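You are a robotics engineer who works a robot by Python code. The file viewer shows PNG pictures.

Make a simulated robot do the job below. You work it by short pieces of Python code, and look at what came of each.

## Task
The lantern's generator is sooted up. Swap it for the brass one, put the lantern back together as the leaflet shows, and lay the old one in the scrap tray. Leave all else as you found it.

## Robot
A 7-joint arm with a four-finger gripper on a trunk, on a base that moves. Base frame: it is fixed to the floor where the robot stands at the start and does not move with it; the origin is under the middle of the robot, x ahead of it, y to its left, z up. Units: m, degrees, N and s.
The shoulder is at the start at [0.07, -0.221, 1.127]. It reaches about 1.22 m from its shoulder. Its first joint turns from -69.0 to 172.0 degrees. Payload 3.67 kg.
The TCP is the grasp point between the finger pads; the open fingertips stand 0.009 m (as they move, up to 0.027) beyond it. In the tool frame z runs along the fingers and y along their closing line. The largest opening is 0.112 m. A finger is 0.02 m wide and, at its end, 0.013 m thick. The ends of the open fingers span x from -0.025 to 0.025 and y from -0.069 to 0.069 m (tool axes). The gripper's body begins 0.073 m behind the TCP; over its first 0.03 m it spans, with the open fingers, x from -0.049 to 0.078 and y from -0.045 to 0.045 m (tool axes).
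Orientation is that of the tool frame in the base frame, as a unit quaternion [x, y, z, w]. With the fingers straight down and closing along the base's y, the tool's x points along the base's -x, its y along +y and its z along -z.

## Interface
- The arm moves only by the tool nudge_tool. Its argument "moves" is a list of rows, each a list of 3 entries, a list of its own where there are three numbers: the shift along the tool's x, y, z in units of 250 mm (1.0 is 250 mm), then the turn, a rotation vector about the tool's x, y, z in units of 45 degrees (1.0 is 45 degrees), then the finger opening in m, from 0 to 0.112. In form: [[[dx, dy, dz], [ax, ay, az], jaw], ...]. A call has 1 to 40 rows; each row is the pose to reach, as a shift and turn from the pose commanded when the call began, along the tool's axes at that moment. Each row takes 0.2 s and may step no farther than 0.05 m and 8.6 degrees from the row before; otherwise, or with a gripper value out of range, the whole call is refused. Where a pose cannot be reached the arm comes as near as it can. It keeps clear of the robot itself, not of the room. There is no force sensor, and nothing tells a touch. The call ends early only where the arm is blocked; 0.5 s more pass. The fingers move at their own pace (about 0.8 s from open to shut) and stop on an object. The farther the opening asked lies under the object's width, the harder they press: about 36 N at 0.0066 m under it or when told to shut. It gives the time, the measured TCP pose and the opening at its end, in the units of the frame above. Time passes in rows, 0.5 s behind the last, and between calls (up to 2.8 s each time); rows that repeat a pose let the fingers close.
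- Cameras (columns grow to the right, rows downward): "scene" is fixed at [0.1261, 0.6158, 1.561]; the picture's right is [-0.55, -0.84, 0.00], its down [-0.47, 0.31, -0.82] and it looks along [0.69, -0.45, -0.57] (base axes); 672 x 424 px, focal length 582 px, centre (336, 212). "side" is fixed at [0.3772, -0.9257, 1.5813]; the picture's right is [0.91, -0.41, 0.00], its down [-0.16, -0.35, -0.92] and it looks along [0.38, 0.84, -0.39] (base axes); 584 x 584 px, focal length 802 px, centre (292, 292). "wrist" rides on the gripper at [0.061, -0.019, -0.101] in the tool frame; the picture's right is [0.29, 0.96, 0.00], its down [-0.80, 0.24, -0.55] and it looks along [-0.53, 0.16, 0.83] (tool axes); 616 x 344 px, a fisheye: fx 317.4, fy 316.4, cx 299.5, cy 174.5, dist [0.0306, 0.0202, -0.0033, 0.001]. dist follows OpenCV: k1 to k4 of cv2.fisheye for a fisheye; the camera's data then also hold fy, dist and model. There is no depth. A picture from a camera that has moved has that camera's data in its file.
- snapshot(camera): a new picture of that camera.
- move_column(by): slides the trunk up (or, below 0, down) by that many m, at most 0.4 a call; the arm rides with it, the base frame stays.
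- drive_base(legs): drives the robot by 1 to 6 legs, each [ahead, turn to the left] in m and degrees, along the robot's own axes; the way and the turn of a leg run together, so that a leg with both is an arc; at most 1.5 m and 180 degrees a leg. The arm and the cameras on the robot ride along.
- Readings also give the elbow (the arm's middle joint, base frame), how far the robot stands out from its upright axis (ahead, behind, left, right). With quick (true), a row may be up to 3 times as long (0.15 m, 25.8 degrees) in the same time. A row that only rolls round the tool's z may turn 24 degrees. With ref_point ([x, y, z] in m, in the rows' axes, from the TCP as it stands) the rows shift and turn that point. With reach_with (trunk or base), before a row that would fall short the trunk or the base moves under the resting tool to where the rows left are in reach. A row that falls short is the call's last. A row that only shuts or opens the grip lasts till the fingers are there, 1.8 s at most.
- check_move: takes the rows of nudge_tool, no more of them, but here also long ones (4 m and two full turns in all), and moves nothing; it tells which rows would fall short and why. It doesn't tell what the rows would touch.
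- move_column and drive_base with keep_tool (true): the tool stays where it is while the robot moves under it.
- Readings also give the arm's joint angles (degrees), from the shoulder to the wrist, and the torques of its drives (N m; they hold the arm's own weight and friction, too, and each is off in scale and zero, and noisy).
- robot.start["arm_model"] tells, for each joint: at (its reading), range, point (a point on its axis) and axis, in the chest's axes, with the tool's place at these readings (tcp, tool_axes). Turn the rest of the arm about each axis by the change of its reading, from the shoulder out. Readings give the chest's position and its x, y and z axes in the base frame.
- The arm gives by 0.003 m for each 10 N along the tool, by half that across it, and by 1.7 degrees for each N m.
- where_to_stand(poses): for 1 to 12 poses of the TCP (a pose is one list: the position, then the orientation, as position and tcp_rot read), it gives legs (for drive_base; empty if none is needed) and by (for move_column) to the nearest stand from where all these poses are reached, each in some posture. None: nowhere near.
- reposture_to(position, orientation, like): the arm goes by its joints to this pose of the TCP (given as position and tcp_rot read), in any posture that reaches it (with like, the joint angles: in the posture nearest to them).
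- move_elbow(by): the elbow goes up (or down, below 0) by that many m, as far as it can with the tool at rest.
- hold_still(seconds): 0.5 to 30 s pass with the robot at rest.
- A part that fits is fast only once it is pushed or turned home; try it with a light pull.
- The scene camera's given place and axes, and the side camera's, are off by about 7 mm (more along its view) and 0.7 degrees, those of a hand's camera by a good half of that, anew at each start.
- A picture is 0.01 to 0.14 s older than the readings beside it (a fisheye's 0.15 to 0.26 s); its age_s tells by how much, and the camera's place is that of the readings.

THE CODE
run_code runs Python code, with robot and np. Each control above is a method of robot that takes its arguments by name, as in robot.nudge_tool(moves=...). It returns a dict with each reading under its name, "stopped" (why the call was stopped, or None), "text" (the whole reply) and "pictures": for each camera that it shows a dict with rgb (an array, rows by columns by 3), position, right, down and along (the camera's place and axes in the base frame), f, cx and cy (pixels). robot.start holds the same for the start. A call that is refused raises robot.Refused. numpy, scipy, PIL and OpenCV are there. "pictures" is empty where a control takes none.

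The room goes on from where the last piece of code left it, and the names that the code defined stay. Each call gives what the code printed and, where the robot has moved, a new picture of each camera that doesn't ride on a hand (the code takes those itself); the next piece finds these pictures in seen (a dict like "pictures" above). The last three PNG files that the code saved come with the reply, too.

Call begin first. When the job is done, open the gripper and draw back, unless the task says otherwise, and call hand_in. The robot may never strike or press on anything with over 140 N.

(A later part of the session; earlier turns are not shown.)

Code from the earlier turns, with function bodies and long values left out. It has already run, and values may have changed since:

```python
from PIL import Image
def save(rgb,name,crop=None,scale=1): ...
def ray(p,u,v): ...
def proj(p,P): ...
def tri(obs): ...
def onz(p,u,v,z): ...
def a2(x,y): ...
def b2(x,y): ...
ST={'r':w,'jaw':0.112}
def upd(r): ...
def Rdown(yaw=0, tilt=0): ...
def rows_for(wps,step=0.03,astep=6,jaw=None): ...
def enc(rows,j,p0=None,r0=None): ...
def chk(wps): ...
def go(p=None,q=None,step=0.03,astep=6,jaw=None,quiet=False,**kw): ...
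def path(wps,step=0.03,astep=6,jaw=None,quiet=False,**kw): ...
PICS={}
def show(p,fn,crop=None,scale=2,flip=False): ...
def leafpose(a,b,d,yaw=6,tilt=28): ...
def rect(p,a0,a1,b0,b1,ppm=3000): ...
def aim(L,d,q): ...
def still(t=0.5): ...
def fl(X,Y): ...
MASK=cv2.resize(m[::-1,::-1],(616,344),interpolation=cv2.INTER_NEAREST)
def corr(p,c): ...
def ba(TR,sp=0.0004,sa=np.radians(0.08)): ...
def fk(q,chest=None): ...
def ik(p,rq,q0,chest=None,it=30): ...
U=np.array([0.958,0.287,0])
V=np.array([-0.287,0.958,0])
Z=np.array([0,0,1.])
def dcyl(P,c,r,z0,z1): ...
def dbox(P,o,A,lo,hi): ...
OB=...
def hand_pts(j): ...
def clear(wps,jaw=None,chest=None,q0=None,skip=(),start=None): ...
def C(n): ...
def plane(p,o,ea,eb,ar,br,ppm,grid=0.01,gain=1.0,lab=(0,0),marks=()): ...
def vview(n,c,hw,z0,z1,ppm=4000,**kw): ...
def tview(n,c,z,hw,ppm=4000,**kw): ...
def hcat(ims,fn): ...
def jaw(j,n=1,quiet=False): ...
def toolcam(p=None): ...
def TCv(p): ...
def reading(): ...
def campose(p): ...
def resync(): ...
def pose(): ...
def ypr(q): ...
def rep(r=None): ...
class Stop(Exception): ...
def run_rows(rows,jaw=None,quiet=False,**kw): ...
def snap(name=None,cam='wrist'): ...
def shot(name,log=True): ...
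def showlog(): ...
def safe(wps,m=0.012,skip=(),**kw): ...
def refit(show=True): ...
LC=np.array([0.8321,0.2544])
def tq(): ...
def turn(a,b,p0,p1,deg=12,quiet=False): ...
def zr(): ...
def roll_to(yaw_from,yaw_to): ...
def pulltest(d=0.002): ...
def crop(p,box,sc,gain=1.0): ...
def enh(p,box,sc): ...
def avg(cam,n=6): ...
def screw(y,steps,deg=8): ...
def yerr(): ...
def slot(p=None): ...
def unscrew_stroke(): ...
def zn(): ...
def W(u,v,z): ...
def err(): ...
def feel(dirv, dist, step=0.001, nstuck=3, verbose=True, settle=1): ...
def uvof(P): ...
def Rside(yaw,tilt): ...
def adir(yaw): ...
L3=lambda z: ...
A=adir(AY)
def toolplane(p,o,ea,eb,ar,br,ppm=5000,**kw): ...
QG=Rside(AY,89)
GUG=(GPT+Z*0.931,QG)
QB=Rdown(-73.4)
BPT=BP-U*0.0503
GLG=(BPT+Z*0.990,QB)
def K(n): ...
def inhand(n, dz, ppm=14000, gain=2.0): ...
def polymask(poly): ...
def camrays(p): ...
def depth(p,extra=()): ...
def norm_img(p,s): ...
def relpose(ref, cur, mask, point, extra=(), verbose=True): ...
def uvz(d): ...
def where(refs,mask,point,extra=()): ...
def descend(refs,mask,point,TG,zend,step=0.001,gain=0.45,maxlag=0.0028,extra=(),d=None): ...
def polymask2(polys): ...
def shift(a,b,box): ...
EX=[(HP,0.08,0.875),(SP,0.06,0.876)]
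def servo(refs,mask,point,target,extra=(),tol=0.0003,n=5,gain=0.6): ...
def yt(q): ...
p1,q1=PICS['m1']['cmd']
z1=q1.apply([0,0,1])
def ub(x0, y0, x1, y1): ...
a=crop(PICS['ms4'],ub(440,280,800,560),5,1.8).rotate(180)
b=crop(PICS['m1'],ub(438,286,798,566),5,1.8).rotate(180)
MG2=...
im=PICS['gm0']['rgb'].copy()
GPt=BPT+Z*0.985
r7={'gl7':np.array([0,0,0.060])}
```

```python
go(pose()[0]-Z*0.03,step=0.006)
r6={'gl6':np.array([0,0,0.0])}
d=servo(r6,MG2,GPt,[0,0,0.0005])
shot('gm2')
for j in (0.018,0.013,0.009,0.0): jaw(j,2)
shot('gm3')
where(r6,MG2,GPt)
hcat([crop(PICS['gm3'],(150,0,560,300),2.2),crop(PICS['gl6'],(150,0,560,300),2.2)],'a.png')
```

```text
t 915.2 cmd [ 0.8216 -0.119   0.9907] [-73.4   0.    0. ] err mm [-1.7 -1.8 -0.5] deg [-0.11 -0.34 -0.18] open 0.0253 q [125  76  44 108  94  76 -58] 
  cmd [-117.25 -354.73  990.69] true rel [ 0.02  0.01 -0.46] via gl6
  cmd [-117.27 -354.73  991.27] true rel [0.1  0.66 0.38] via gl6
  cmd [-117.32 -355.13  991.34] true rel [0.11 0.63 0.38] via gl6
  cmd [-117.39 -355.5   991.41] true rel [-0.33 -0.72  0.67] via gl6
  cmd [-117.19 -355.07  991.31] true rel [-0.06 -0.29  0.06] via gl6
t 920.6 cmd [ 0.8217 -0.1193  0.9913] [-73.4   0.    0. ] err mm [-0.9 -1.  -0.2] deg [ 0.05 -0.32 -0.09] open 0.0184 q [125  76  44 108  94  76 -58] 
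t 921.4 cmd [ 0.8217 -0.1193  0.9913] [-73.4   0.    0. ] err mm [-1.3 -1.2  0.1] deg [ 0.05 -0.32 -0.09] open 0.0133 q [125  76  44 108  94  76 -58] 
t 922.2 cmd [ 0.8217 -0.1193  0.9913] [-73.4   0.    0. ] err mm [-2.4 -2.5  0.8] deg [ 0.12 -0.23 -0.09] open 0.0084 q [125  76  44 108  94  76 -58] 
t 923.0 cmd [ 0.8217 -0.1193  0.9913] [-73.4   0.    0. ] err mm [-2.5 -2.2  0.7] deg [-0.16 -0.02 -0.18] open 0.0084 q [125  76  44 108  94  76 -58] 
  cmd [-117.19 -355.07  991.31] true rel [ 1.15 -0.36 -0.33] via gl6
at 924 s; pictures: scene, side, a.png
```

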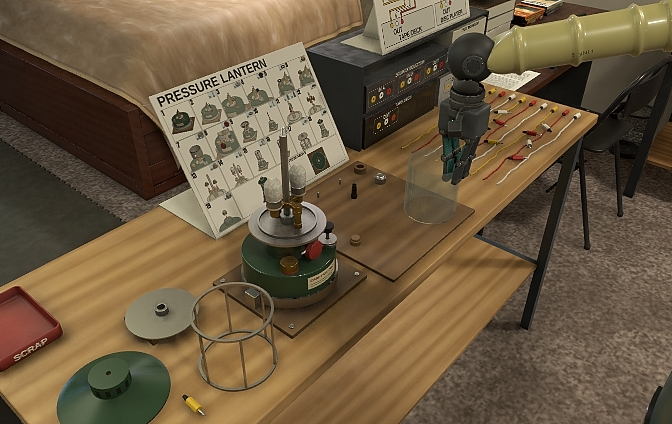

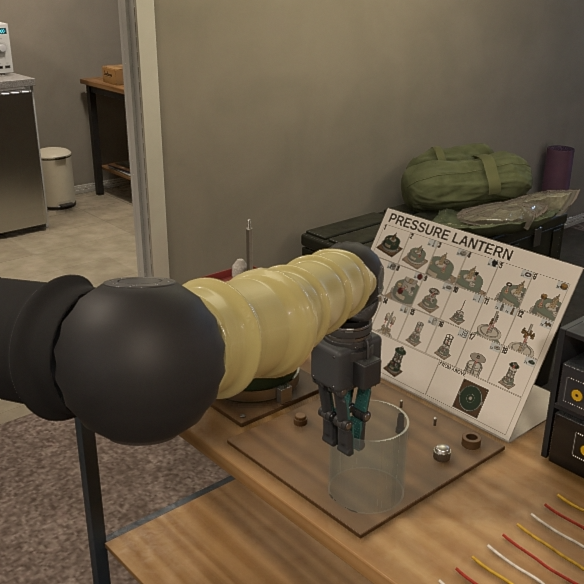

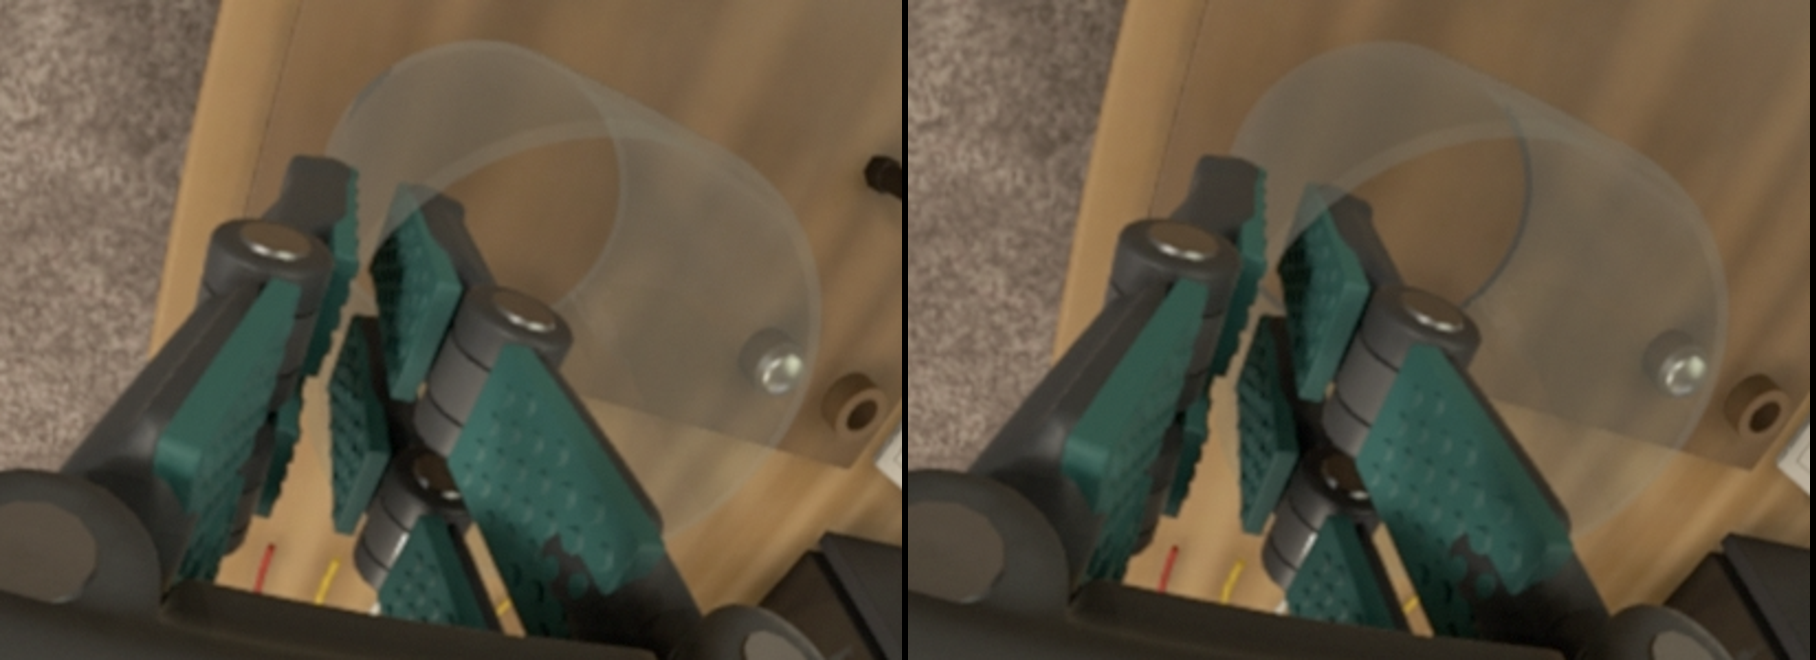

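```python
off=pose()[0]-GLG[0];print(off)
go(pose()[0]+Z*0.015,step=0.004)
go(np.r_[pose()[0][:2],1.335],step=0.025)
OB.pop('globeT',None)
tgt=PICS['gl5']['cmd'][0]+np.r_[off[:2],0.005]
clear([(tgt,QB)])
go(tgt,QB,step=0.025)
shot('gm4')
hcat([crop(PICS['gm4'],(150,0,560,300),2.2),crop(PICS['gl5'],(150,0,560,300),2.2)],'a.png')
hcat([crop(PICS['gl4'],(150,0,560,300),2.2),crop(PICS['gl2'],(150,0,560,300),2.2)],'b.png')
```

```text
[0.003  0.0009 0.0013]
t 925.3 cmd [ 0.8217 -0.1193  1.0063] [-73.4   0.    0. ] err mm [-3.3  0.7  0.6] deg [-0.25  0.05 -0.18] open 0.0084 q [126  76  44 108  95  78 -58] 
t 929.1 cmd [ 0.8217 -0.1193  1.335 ] [-73.4   0.    0. ] err mm [-3.1 -0.6  0.4] deg [-0.25  0.05 -0.18] open 0.0084 q [144  70  56  98 110 105 -61] 
clear {} ikerr 0.0 q [133.  39.  62.  96. 122.  89. -38.] elbow [ 0.59 -0.2   1.54]
t 933.2 cmd [0.7869 0.2408 1.33  ] [-73.4   0.    0. ] err mm [-3.1  0.4 -1.4] deg [-0.25  0.05 -0.18] open 0.0084 q [133  39  63  96 123  89 -37]
at 934 s; pictures: scene, side, a.png, b.png
```

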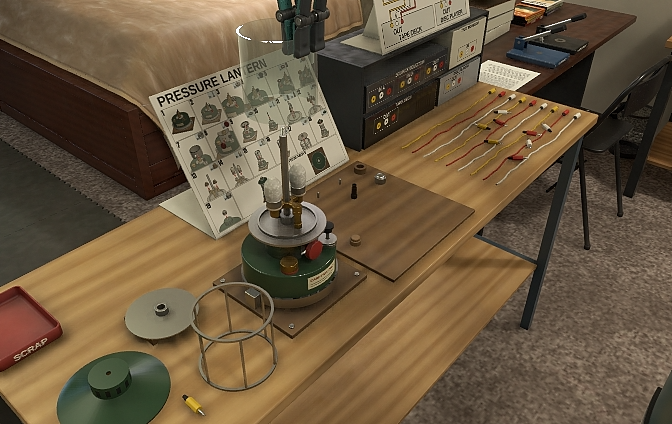

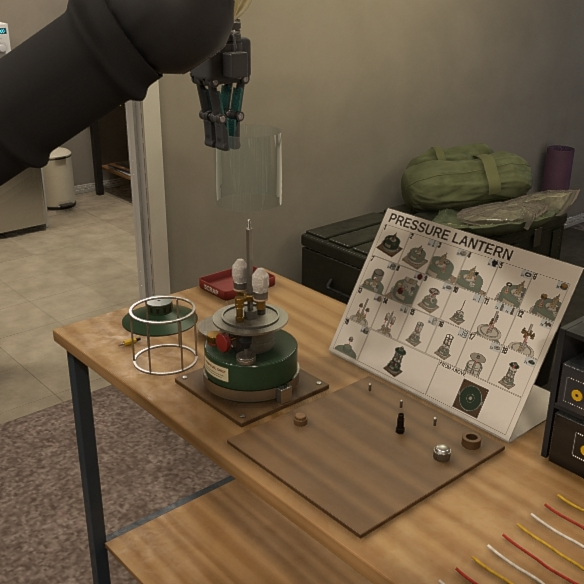

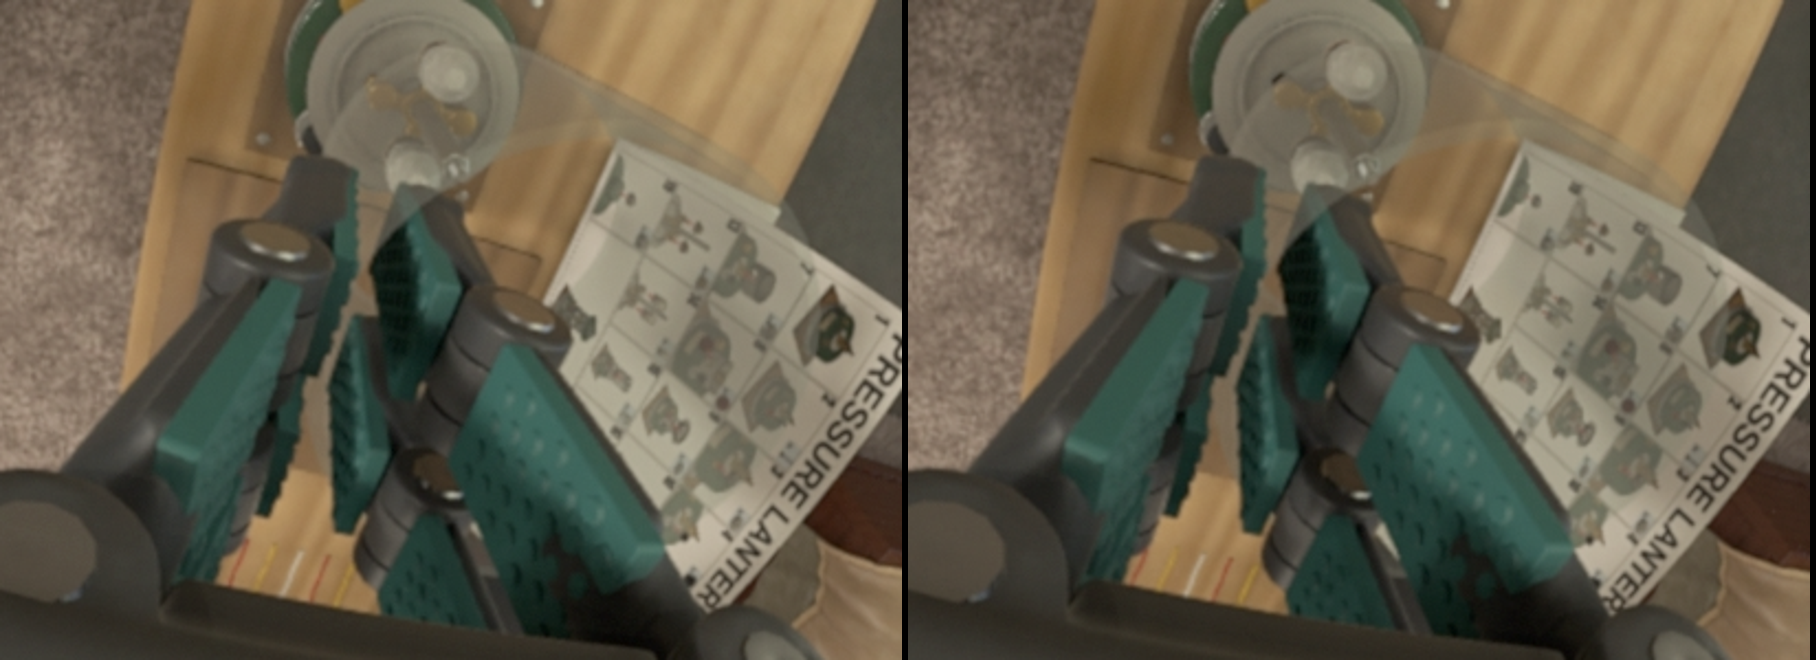

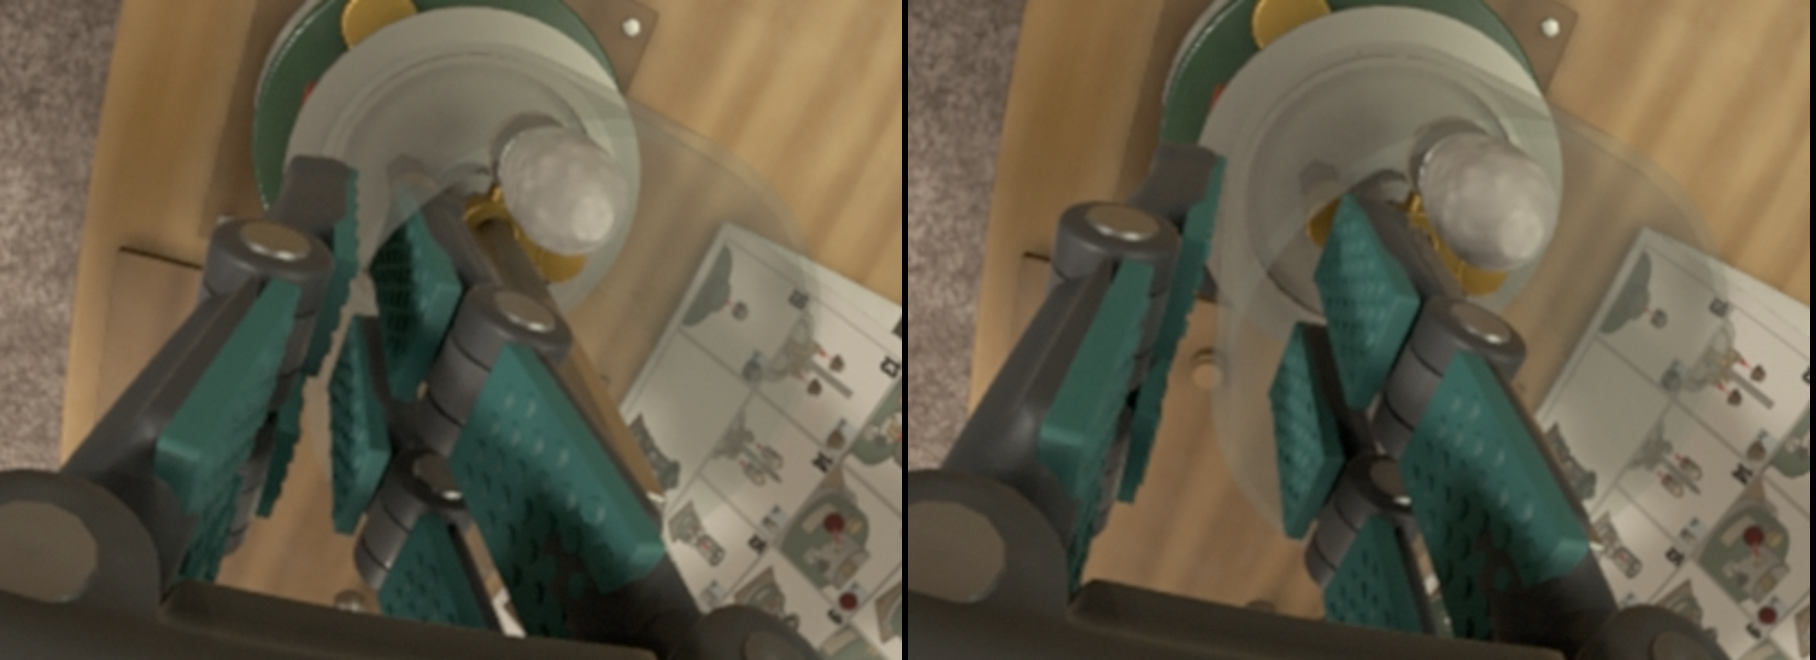

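```python
GB=L3(1.0)
x=relpose('gl5','gm4',MG2,L3(1.207),EX)
go(np.r_[pose()[0][:2]-x[:2]*0.8,1.232],step=0.015)
shot('gm5')
x=relpose('gl0','gm5',MG2&MASK,L3(1.1),EX)
print('expected u +3.2, z +12')
hcat([crop(PICS['gm5'],(150,0,560,300),2.2),crop(PICS['gl0'],(150,0,560,300),2.2)],'a.png')
```

```text
rel uvz mm [0.25 1.05 3.09] rot uvz deg [-0.28  0.42 -0.46] res 0.0044
t 936.1 cmd [0.787 0.24  1.232] [-73.4   0.    0. ] err mm [ 1.3 -1.6 -2.2] deg [-0.25  0.05 -0.18] open 0.0084 q [129  40  60 102 118  82 -35] 
rel uvz mm [ 6.14 -1.34  8.92] rot uvz deg [-0.13  0.26 -0.44] res 0.0076
expected u +3.2, z +12
at 937 s; pictures: scene, side, a.png
```

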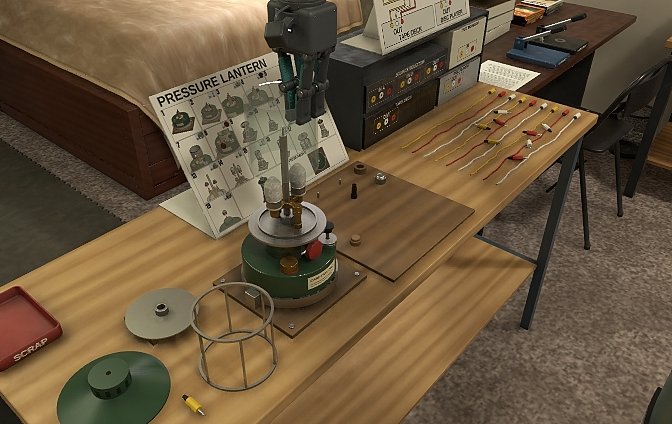

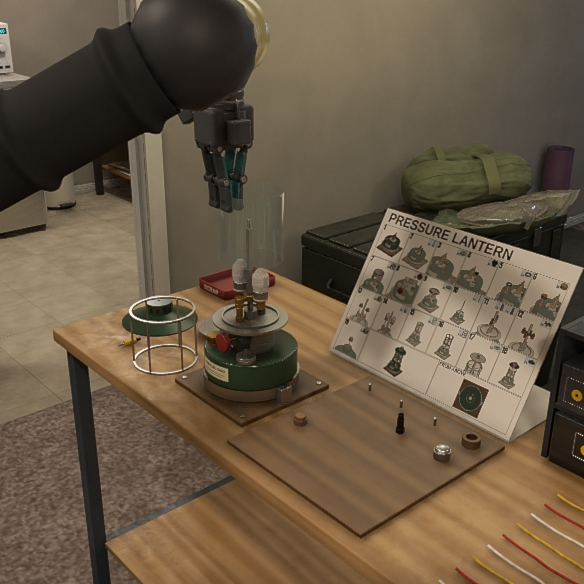

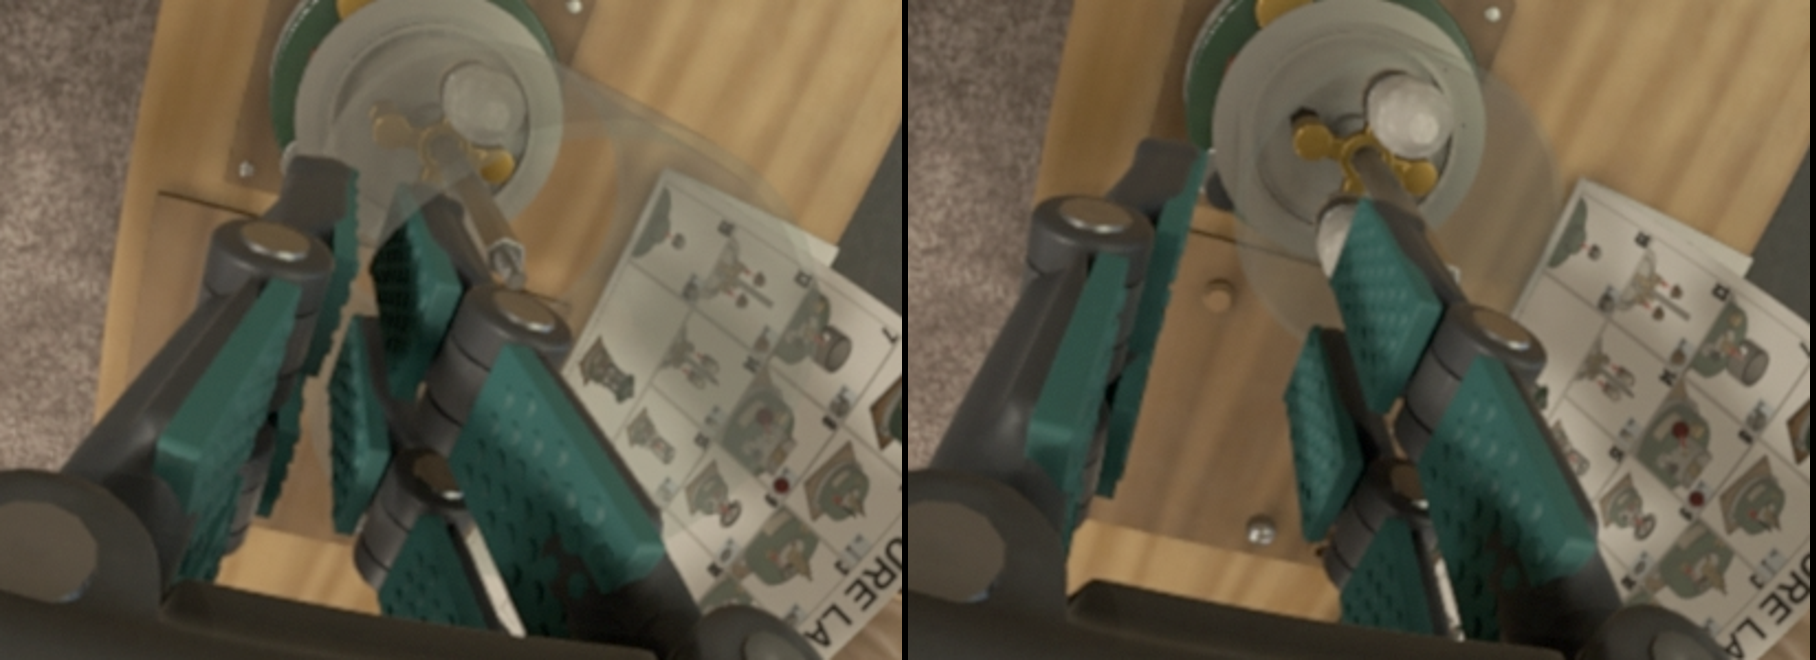

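```python
go(pose()[0]-U*0.0025+V*0.0012)
go(np.r_[pose()[0][:2],1.140],step=0.008)
shot('gm6')
EXG=[(W(0,0.028,0),0.013,1.085)]+list(EX)
x3=relpose('gl3','gl4',MG2,GB,EXG)
RG={'gl3':np.zeros(3),'gl4':x3[:3]}
d=where(RG,MG2,GB,EXG)
relpose('gl2','gl3',MG2,GB,EXG)
hcat([crop(PICS['gm6'],(150,0,560,300),2.2),crop(PICS['gl4'],(150,0,560,300),2.2)],'a.png')
```

```text
t 937.2 cmd [0.7842 0.2404 1.232 ] [-73.4   0.    0. ] err mm [-1.4 -0.  -2. ] deg [-0.25  0.05 -0.09] open 0.0084 q [129  40  60 102 118  82 -35] 
t 940.0 cmd [0.7842 0.2404 1.14  ] [-73.4   0.    0. ] err mm [-1.1  0.6 -2.4] deg [-0.25  0.05 -0.18] open 0.0084 q [124  40  56 105 113  75 -32] 
rel uvz mm [ 1.13  0.99 11.49] rot uvz deg [ 0.04 -0.15  0.06] res 0.0041
  cmd [ -49.88    0.33 1140.  ] true rel [-1.05  0.38 17.96] via gl4
rel uvz mm [-0.79  0.06 -0.17] rot uvz deg [ 0.07  0.05 -0.03] res 0.003
at 941 s; pictures: scene, side, a.png
```

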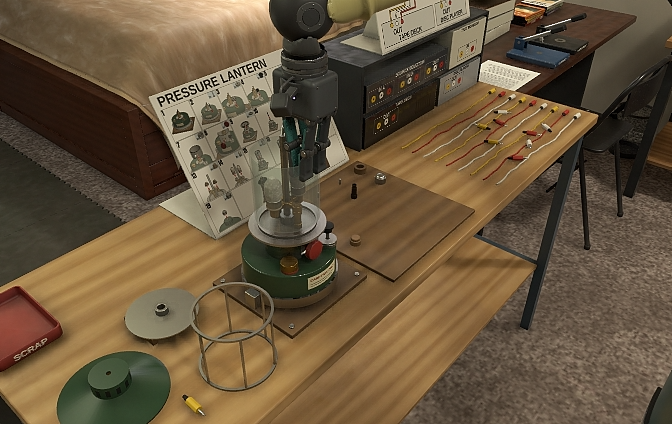

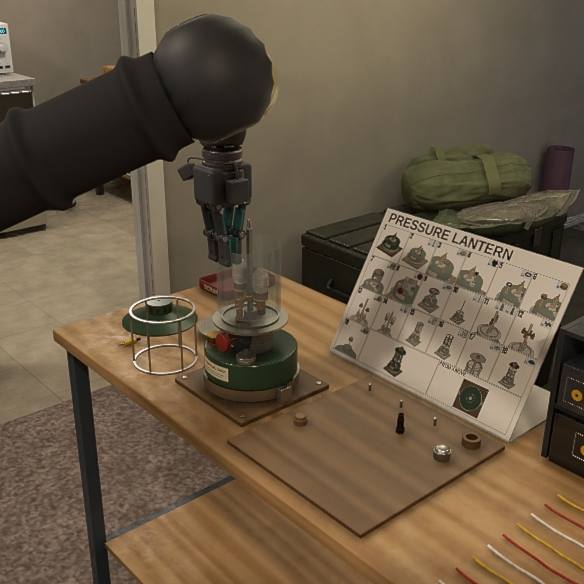

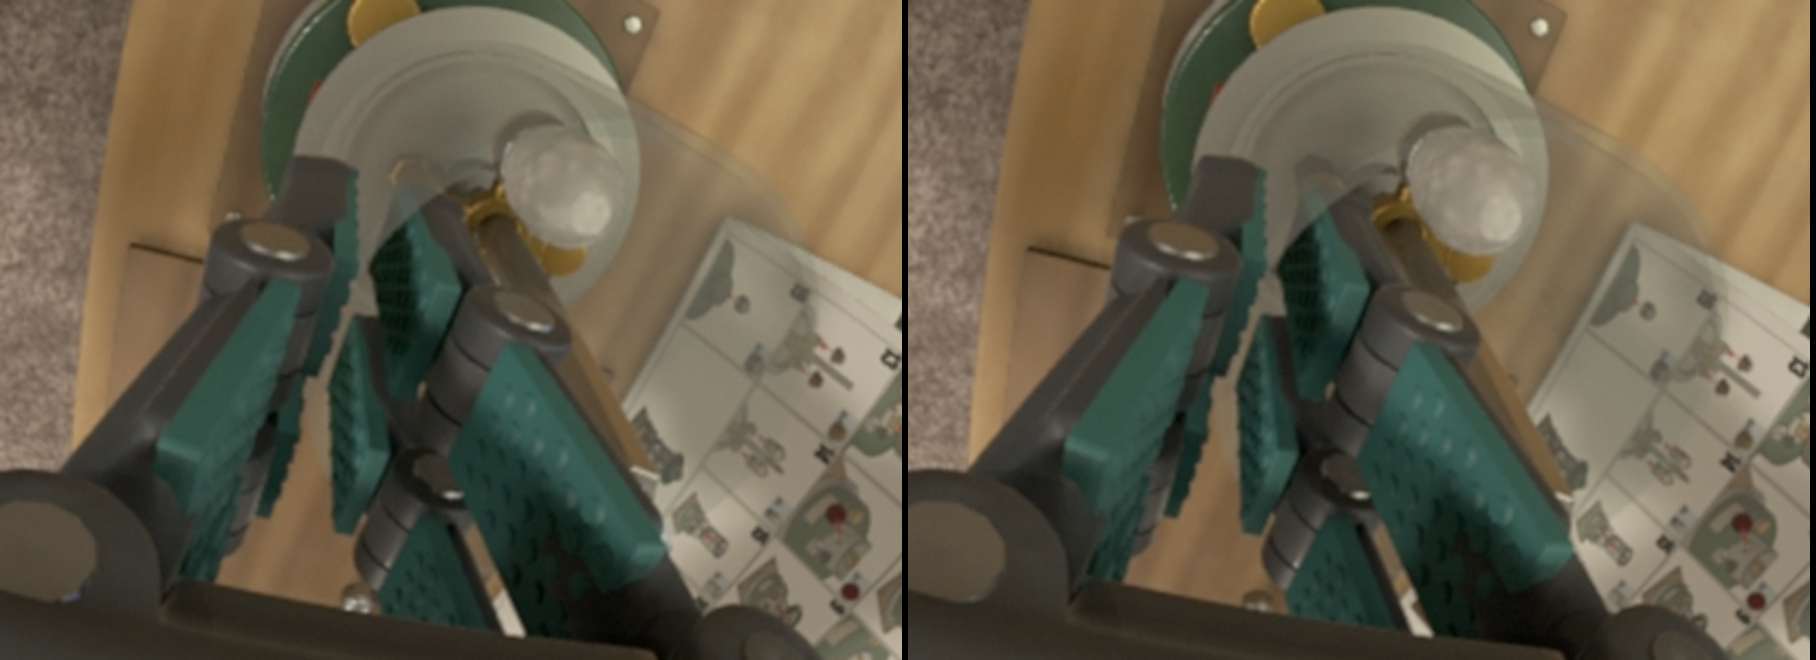

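```python
TGG=np.r_[(U*0.0002)[:2],0.0]
d=servo(RG,MG2,GB,TGG+Z*0.008,EXG)
d=descend(RG,MG2,GB,TGG,-0.003,step=0.0012,gain=0.4,maxlag=0.002,extra=EXG)
rep()
shot('gm7')
hcat([crop(PICS['gm7'],(200,0,560,200),2.5),crop(PICS['gl3'],(200,0,560,200),2.5)],'a.png')
```

```text
cmd [ -49.88    0.33 1140.  ] true rel [-1.07  0.33 17.97] via gl4
  cmd [ -49.12    0.14 1134.02] true rel [-0.46 -0.79 11.86] via gl4
  cmd [ -48.72    0.61 1131.7 ] true rel [0.23 0.48 9.8 ] via gl4
  cmd [ -48.73    0.32 1130.62] true rel [ 0.56 -0.06  8.64] via gl4
  cmd [ -48.95    0.36 1130.24] true rel [0.33 0.09 8.4 ] via gl4
  cmd [ -48.95    0.36 1130.24] true rel [0.33 0.09 8.37] via gl4
  cmd [ -49.      0.32 1129.04] true rel [-0.01  0.33  7.21] via gl4
  cmd [ -48.92    0.19 1127.84] true rel [ 0.42 -0.22  6.05] via gl4
  cmd [ -49.01    0.28 1126.64] true rel [-0.14  0.25  4.59] via gl4
  cmd [ -48.87    0.18 1125.44] true rel [-0.14  0.44  3.42] via gl3
  cmd [ -48.74    0.   1124.24] true rel [-0.11  0.17  1.99] via gl3
  cmd [ -48.61   -0.07 1123.04] true rel [0.2  0.03 1.34] via gl3
  cmd [ -48.61   -0.08 1121.84] true rel [ 0.84 -0.22  1.08] via gl3
  cmd [ -48.87    0.01 1120.64] true rel [0.34 0.07 0.58] via gl3
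  cmd [ -48.92   -0.02 1119.44] true rel [0.31 0.08 0.56] via gl3
BLOCKED lag 3.0
t 954.7 cmd [0.7852 0.2403 1.1194] [-73.4   0.    0. ] err mm [-2.3  0.5  1.7] deg [-0.05 -0.25 -0.18] open 0.0084 q [123  40  56 106 111  73 -32]
at 955 s; pictures: scene, side, a.png
```

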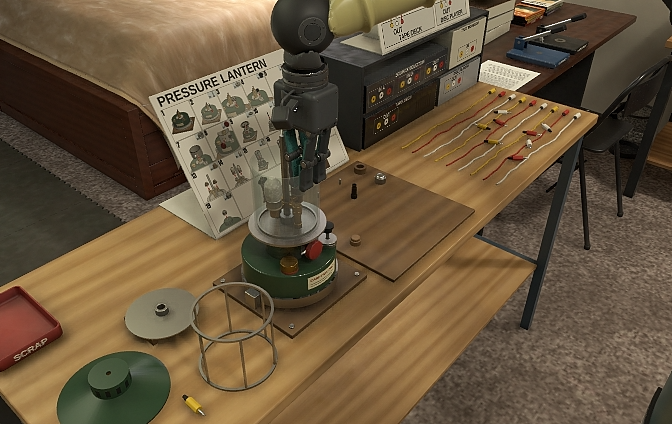

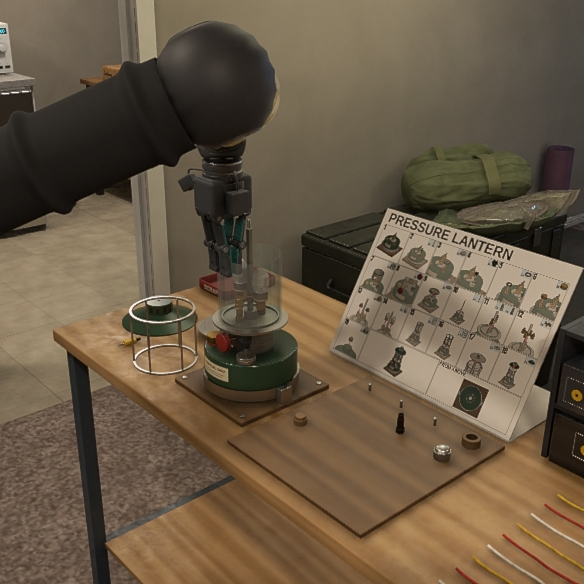

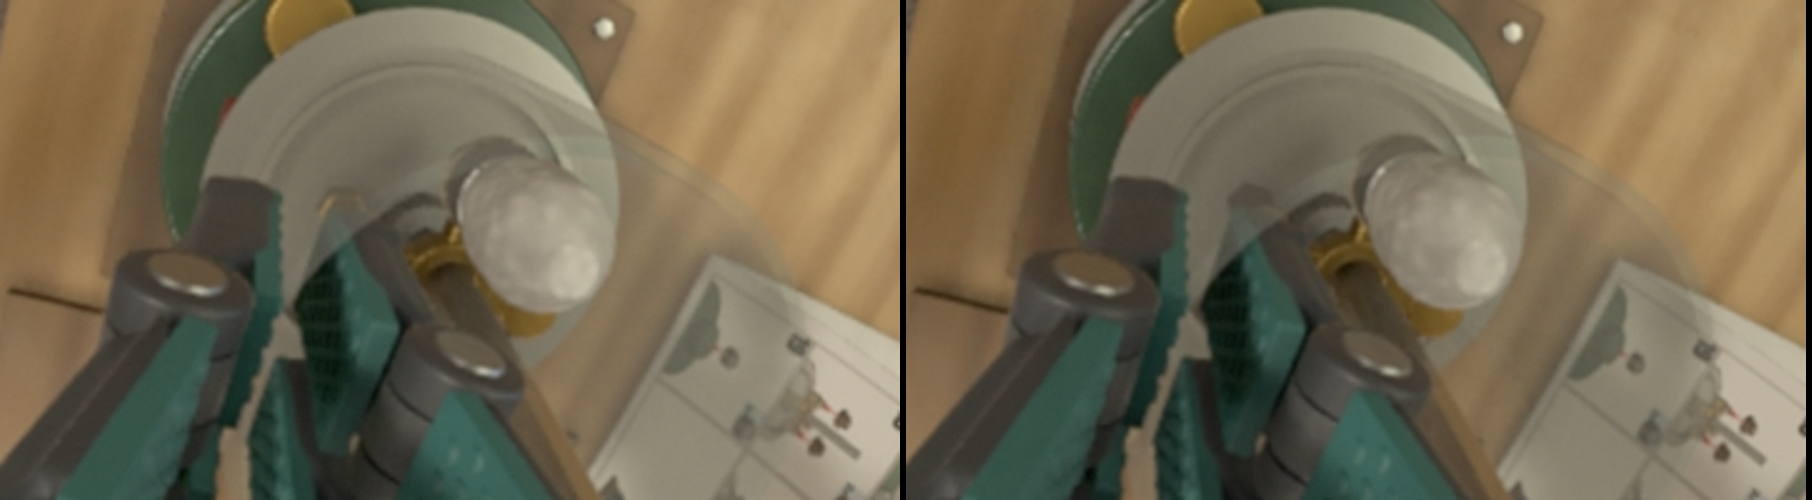

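```python
go(pose()[0]+Z*0.002)
jaw(0.012,2);jaw(0.023,3)
shot('gm8')
go(pose()[0]+Z*0.015,step=0.005)
go(PICS['gl0']['cmd'][0]+U*0.002,step=0.015)
jaw(0.034,2)
shot('gm9')
hcat([crop(PICS['gm8'],(200,0,560,260),2.5),crop(PICS['gl2'],(200,0,560,260),2.5)],'a.png')
hcat([crop(PICS['gm9'],(230,0,460,180),4),crop(PICS['gl0'],(230,0,460,180),4)],'b.png')
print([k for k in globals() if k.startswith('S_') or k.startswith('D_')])
```

```text
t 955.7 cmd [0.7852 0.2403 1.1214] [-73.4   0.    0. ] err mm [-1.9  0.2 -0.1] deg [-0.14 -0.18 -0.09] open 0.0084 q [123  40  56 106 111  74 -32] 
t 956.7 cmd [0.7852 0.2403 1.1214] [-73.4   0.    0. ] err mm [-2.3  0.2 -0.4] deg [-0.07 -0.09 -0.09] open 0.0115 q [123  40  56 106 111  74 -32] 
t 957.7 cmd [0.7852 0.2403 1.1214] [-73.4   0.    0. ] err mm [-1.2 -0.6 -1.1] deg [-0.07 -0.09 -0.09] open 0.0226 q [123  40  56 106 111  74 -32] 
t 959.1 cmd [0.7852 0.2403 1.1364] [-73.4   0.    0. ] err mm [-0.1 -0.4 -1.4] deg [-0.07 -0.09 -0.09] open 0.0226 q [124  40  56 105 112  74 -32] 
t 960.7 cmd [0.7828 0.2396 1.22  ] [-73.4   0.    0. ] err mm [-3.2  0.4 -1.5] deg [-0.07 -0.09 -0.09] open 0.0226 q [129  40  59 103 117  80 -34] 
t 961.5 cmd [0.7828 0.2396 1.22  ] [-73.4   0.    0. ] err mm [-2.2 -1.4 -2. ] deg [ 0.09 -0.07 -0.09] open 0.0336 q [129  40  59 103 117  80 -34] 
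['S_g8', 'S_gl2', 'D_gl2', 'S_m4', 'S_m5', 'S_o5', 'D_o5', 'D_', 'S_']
at 962 s; pictures: scene, side, a.png, b.png
```

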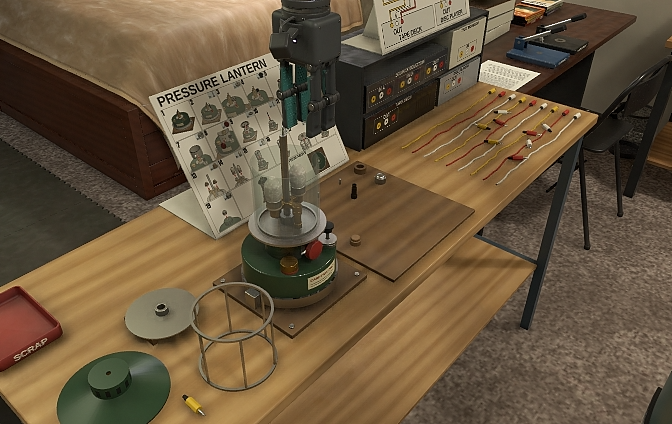

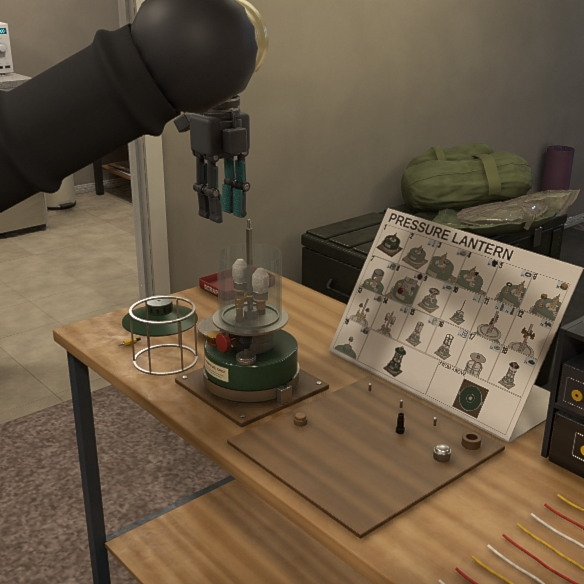

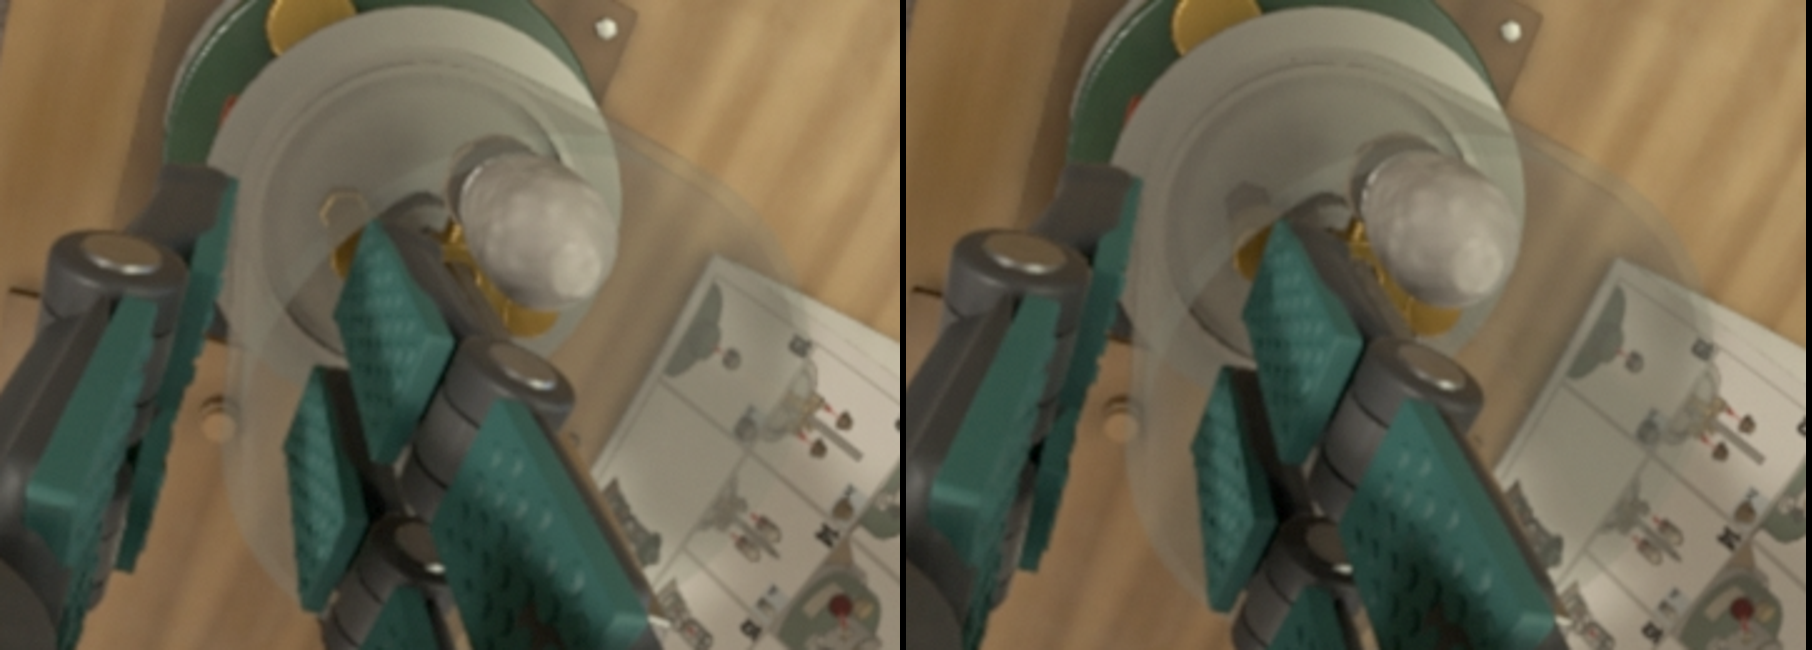

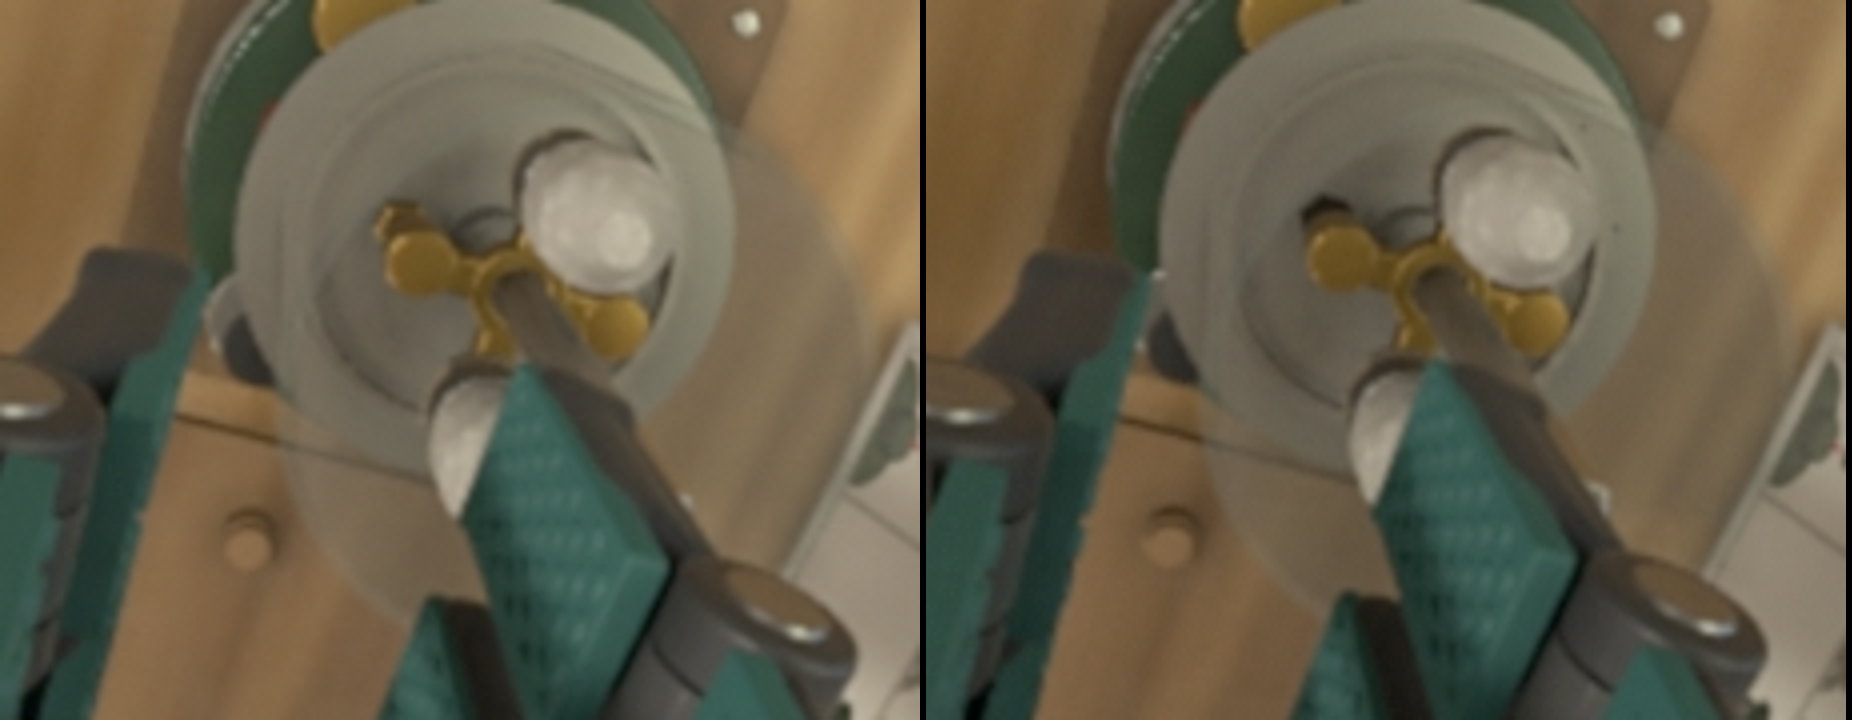

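```python
OB['globe']=lambda P:np.minimum(dcyl(P,LC,0.069,0.9,1.003),dcyl(P,LC,0.056,1.0,1.117))
for n in ['g0','g1','g2','g3','g4','g5','g6','g7','g8','g9','g10','g11']:
    print(n,uvz(PICS[n]['cmd'][0]-L3(0)),yt(PICS[n]['cmd'][1]), [k for k in PICS[n].keys() if k not in ('rgb','position','right','down','along','f','cx','cy','fy','dist','model','age_s')])
print(uvz(GUG[0]-L3(0)),A)
A=adir(46.6)
pre=GUG[0]-A*0.075
wps=[(W(-0.10,0.0,1.25),Rside(106.6,10)),(W(-0.16,0.08,1.2),Rside(70,55)),(np.r_[pre[:2],1.10],QG),(pre,QG)]
clear(wps,jaw=0.112)
chk(wps)
```

```text
g0 [   0.    0. 1225.] (array([ 0.,  0., -1.]), array([-0.284,  0.959,  0.   ])) ['tcp', 'cmd', 'open']
g1 [   0.    0. 1225.] (array([ 0.,  0., -1.]), array([-0.959, -0.284,  0.   ])) ['tcp', 'cmd', 'open']
g2 [ -95.34  -54.88 1075.  ] (array([ 0.684,  0.724, -0.087]), array([0.06 , 0.063, 0.996])) ['tcp', 'cmd', 'open']
g3 [ -45.07  -25.94 1068.  ] (array([ 0.687,  0.726, -0.017]), array([0.012, 0.013, 1.   ])) ['tcp', 'cmd', 'open']
g4 [ -30.77  -17.71 1068.  ] (array([ 0.687,  0.726, -0.017]), array([0.012, 0.013, 1.   ])) ['tcp', 'cmd', 'open']
g5 [ -30.77  -17.71 1068.  ] (array([ 0.687,  0.726, -0.017]), array([0.012, 0.013, 1.   ])) ['tcp', 'cmd', 'open']
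g6 [ -30.77  -17.71 1076.  ] (array([ 0.687,  0.726, -0.017]), array([0.012, 0.013, 1.   ])) ['tcp', 'cmd', 'open']
g7 [ -30.77  -17.71 1130.  ] (array([ 0.687,  0.726, -0.017]), array([0.012, 0.013, 1.   ])) ['tcp', 'cmd', 'open']
g8 [ -30.77  -17.71 1195.  ] (array([ 0.687,  0.726, -0.017]), array([0.012, 0.013, 1.   ])) ['tcp', 'cmd', 'open']
g9 [-95.78 167.31 928.  ] (array([ 0.687,  0.726, -0.017]), array([0.012, 0.013, 1.   ])) ['tcp', 'cmd', 'open']
g10 [-113.11  157.34  931.  ] (array([ 0.687,  0.726, -0.017]), array([0.012, 0.013, 1.   ])) ['tcp', 'cmd', 'open']
g11 [-147.78  137.38  935.  ] (array([ 0.687,  0.726, -0.017]), array([0.012, 0.013, 1.   ])) ['tcp', 'cmd', 'open']
[-95.78 167.31 931.  ] [0.6871 0.7266 0.    ]
clear {'hand:top': 0.042, 'hand:table': 0.039} ikerr 0.0001 q [ 65.  50.  71. 130. -46.  64. 108.] elbow [ 0.61 -0.27  1.09]
every row is in reach
at 962 s; pictures: scene, side
```

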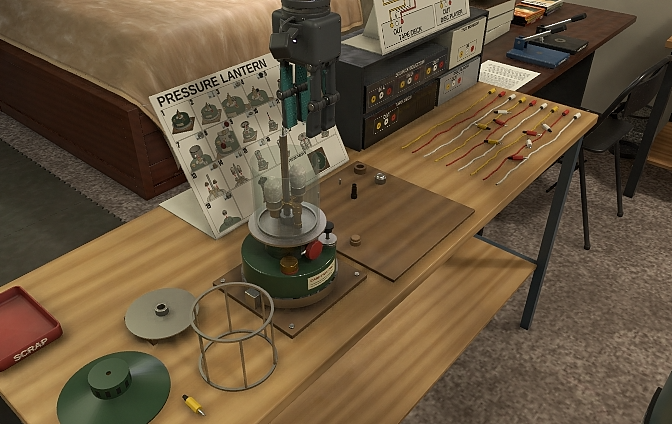

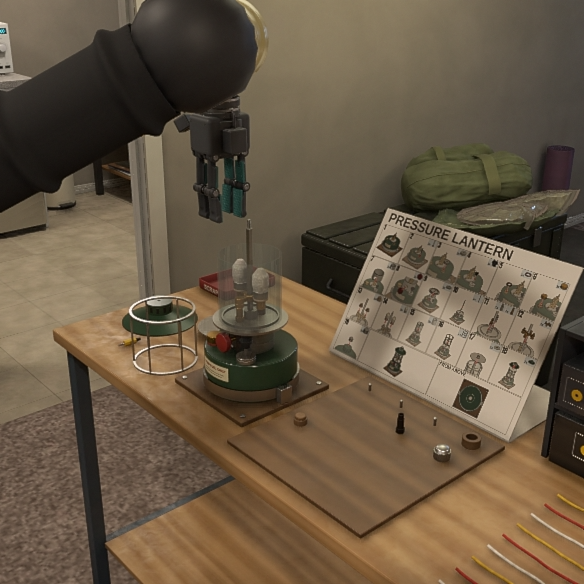

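```python
go(pose()[0]+Z*0.03)
safe(wps[:3],m=0.02,jaw=0.112)
print(ST['r']['text'][-600:] if 'text' in ST['r'] else '')
p11=PICS['g11']['cmd'][0]
clear([(p11-A*0.01+Z*0.03,QG),(p11,QG)])
```

```text
t 962.9 cmd [0.7828 0.2396 1.25  ] [-73.4   0.    0. ] err mm [-1.8  0.6 -1.4] deg [ 0.09 -0.07 -0.09] open 0.0336 q [130  40  60 102 119  83 -35] 
clear {} ikerr 0.0001 q [ 79.  53.  77. 142. -24.  65.  98.] elbow [ 0.63 -0.28  1.18]
t 967.1 cmd [0.6408 0.3327 1.1   ] [-133.4   89.    -0. ] err mm [-1.6 -0.2  0.2] deg [-0.03  0.04 -0.21] open 0.1118 q [ 81  53  75 142 -24  66  99] 
clock: 967.1
position: [0.6392, 0.3325, 1.1002]
tcp_rot: [0.656, 0.281, 0.644, -0.276]
opening: 0.1118
joint angles: [80.6, 52.6, 74.9, 142.3, -24.3, 65.7, 99.3]
joint torques: [23.41, 1.06, 9.37, 9.26, -0.93, -0.36, -0.01]
elbow: [0.6323, -0.2772, 1.1918]
joints allow a turn about the tool's z of: [130.0, -280.0]
trunk travel left (down, up): [-0.706, 0.134]
robot x, y, heading: [0.0436, 0.1598, 19.9]
stands out: [0.662, 0.28, 0.3, 0.699]
chest position: [0.0396, 0.1601, 1.257]
chest axes: [[0.9409, 0.3388, -0.0002], [-0.3388, 0.9409, 0.0004], [0.0003, -0.0003, 1.0]]
clear {'hand:table': 0.041, 'hand:guardT': 0.042} ikerr 0.0 q [ 67.  48.  70. 129. -44.  64. 109.] elbow [ 0.62 -0.25  1.1 ]
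at 967 s; pictures: scene, side
```

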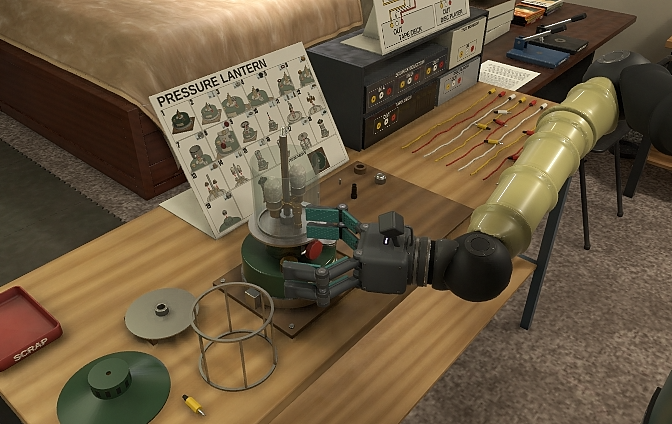

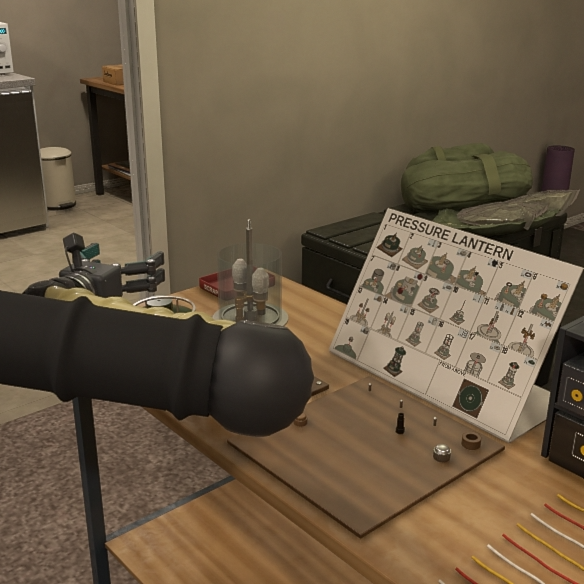

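```python
safe([(p11-A*0.01+Z*0.03,QG),(p11,QG)],m=0.02,step=0.02)
shot('gu0')
show(PICS['gu0'],'a.png');show(PICS['g11'],'b.png');show(PICS['g9'],'c.png')
```

```text
clear {'hand:table': 0.041, 'hand:guardT': 0.042} ikerr 0.0 q [ 67.  48.  70. 129. -44.  64. 109.] elbow [ 0.62 -0.25  1.1 ]
t 969.4 cmd [0.6511 0.3436 0.935 ] [-133.4   89.    -0. ] err mm [-0.9  0.2 -0.5] deg [-0.21  0.06 -0.18] open 0.1118 q [ 67  48  70 129 -44  64 108]
at 970 s; pictures: scene, side, a.png, b.png, c.png
```

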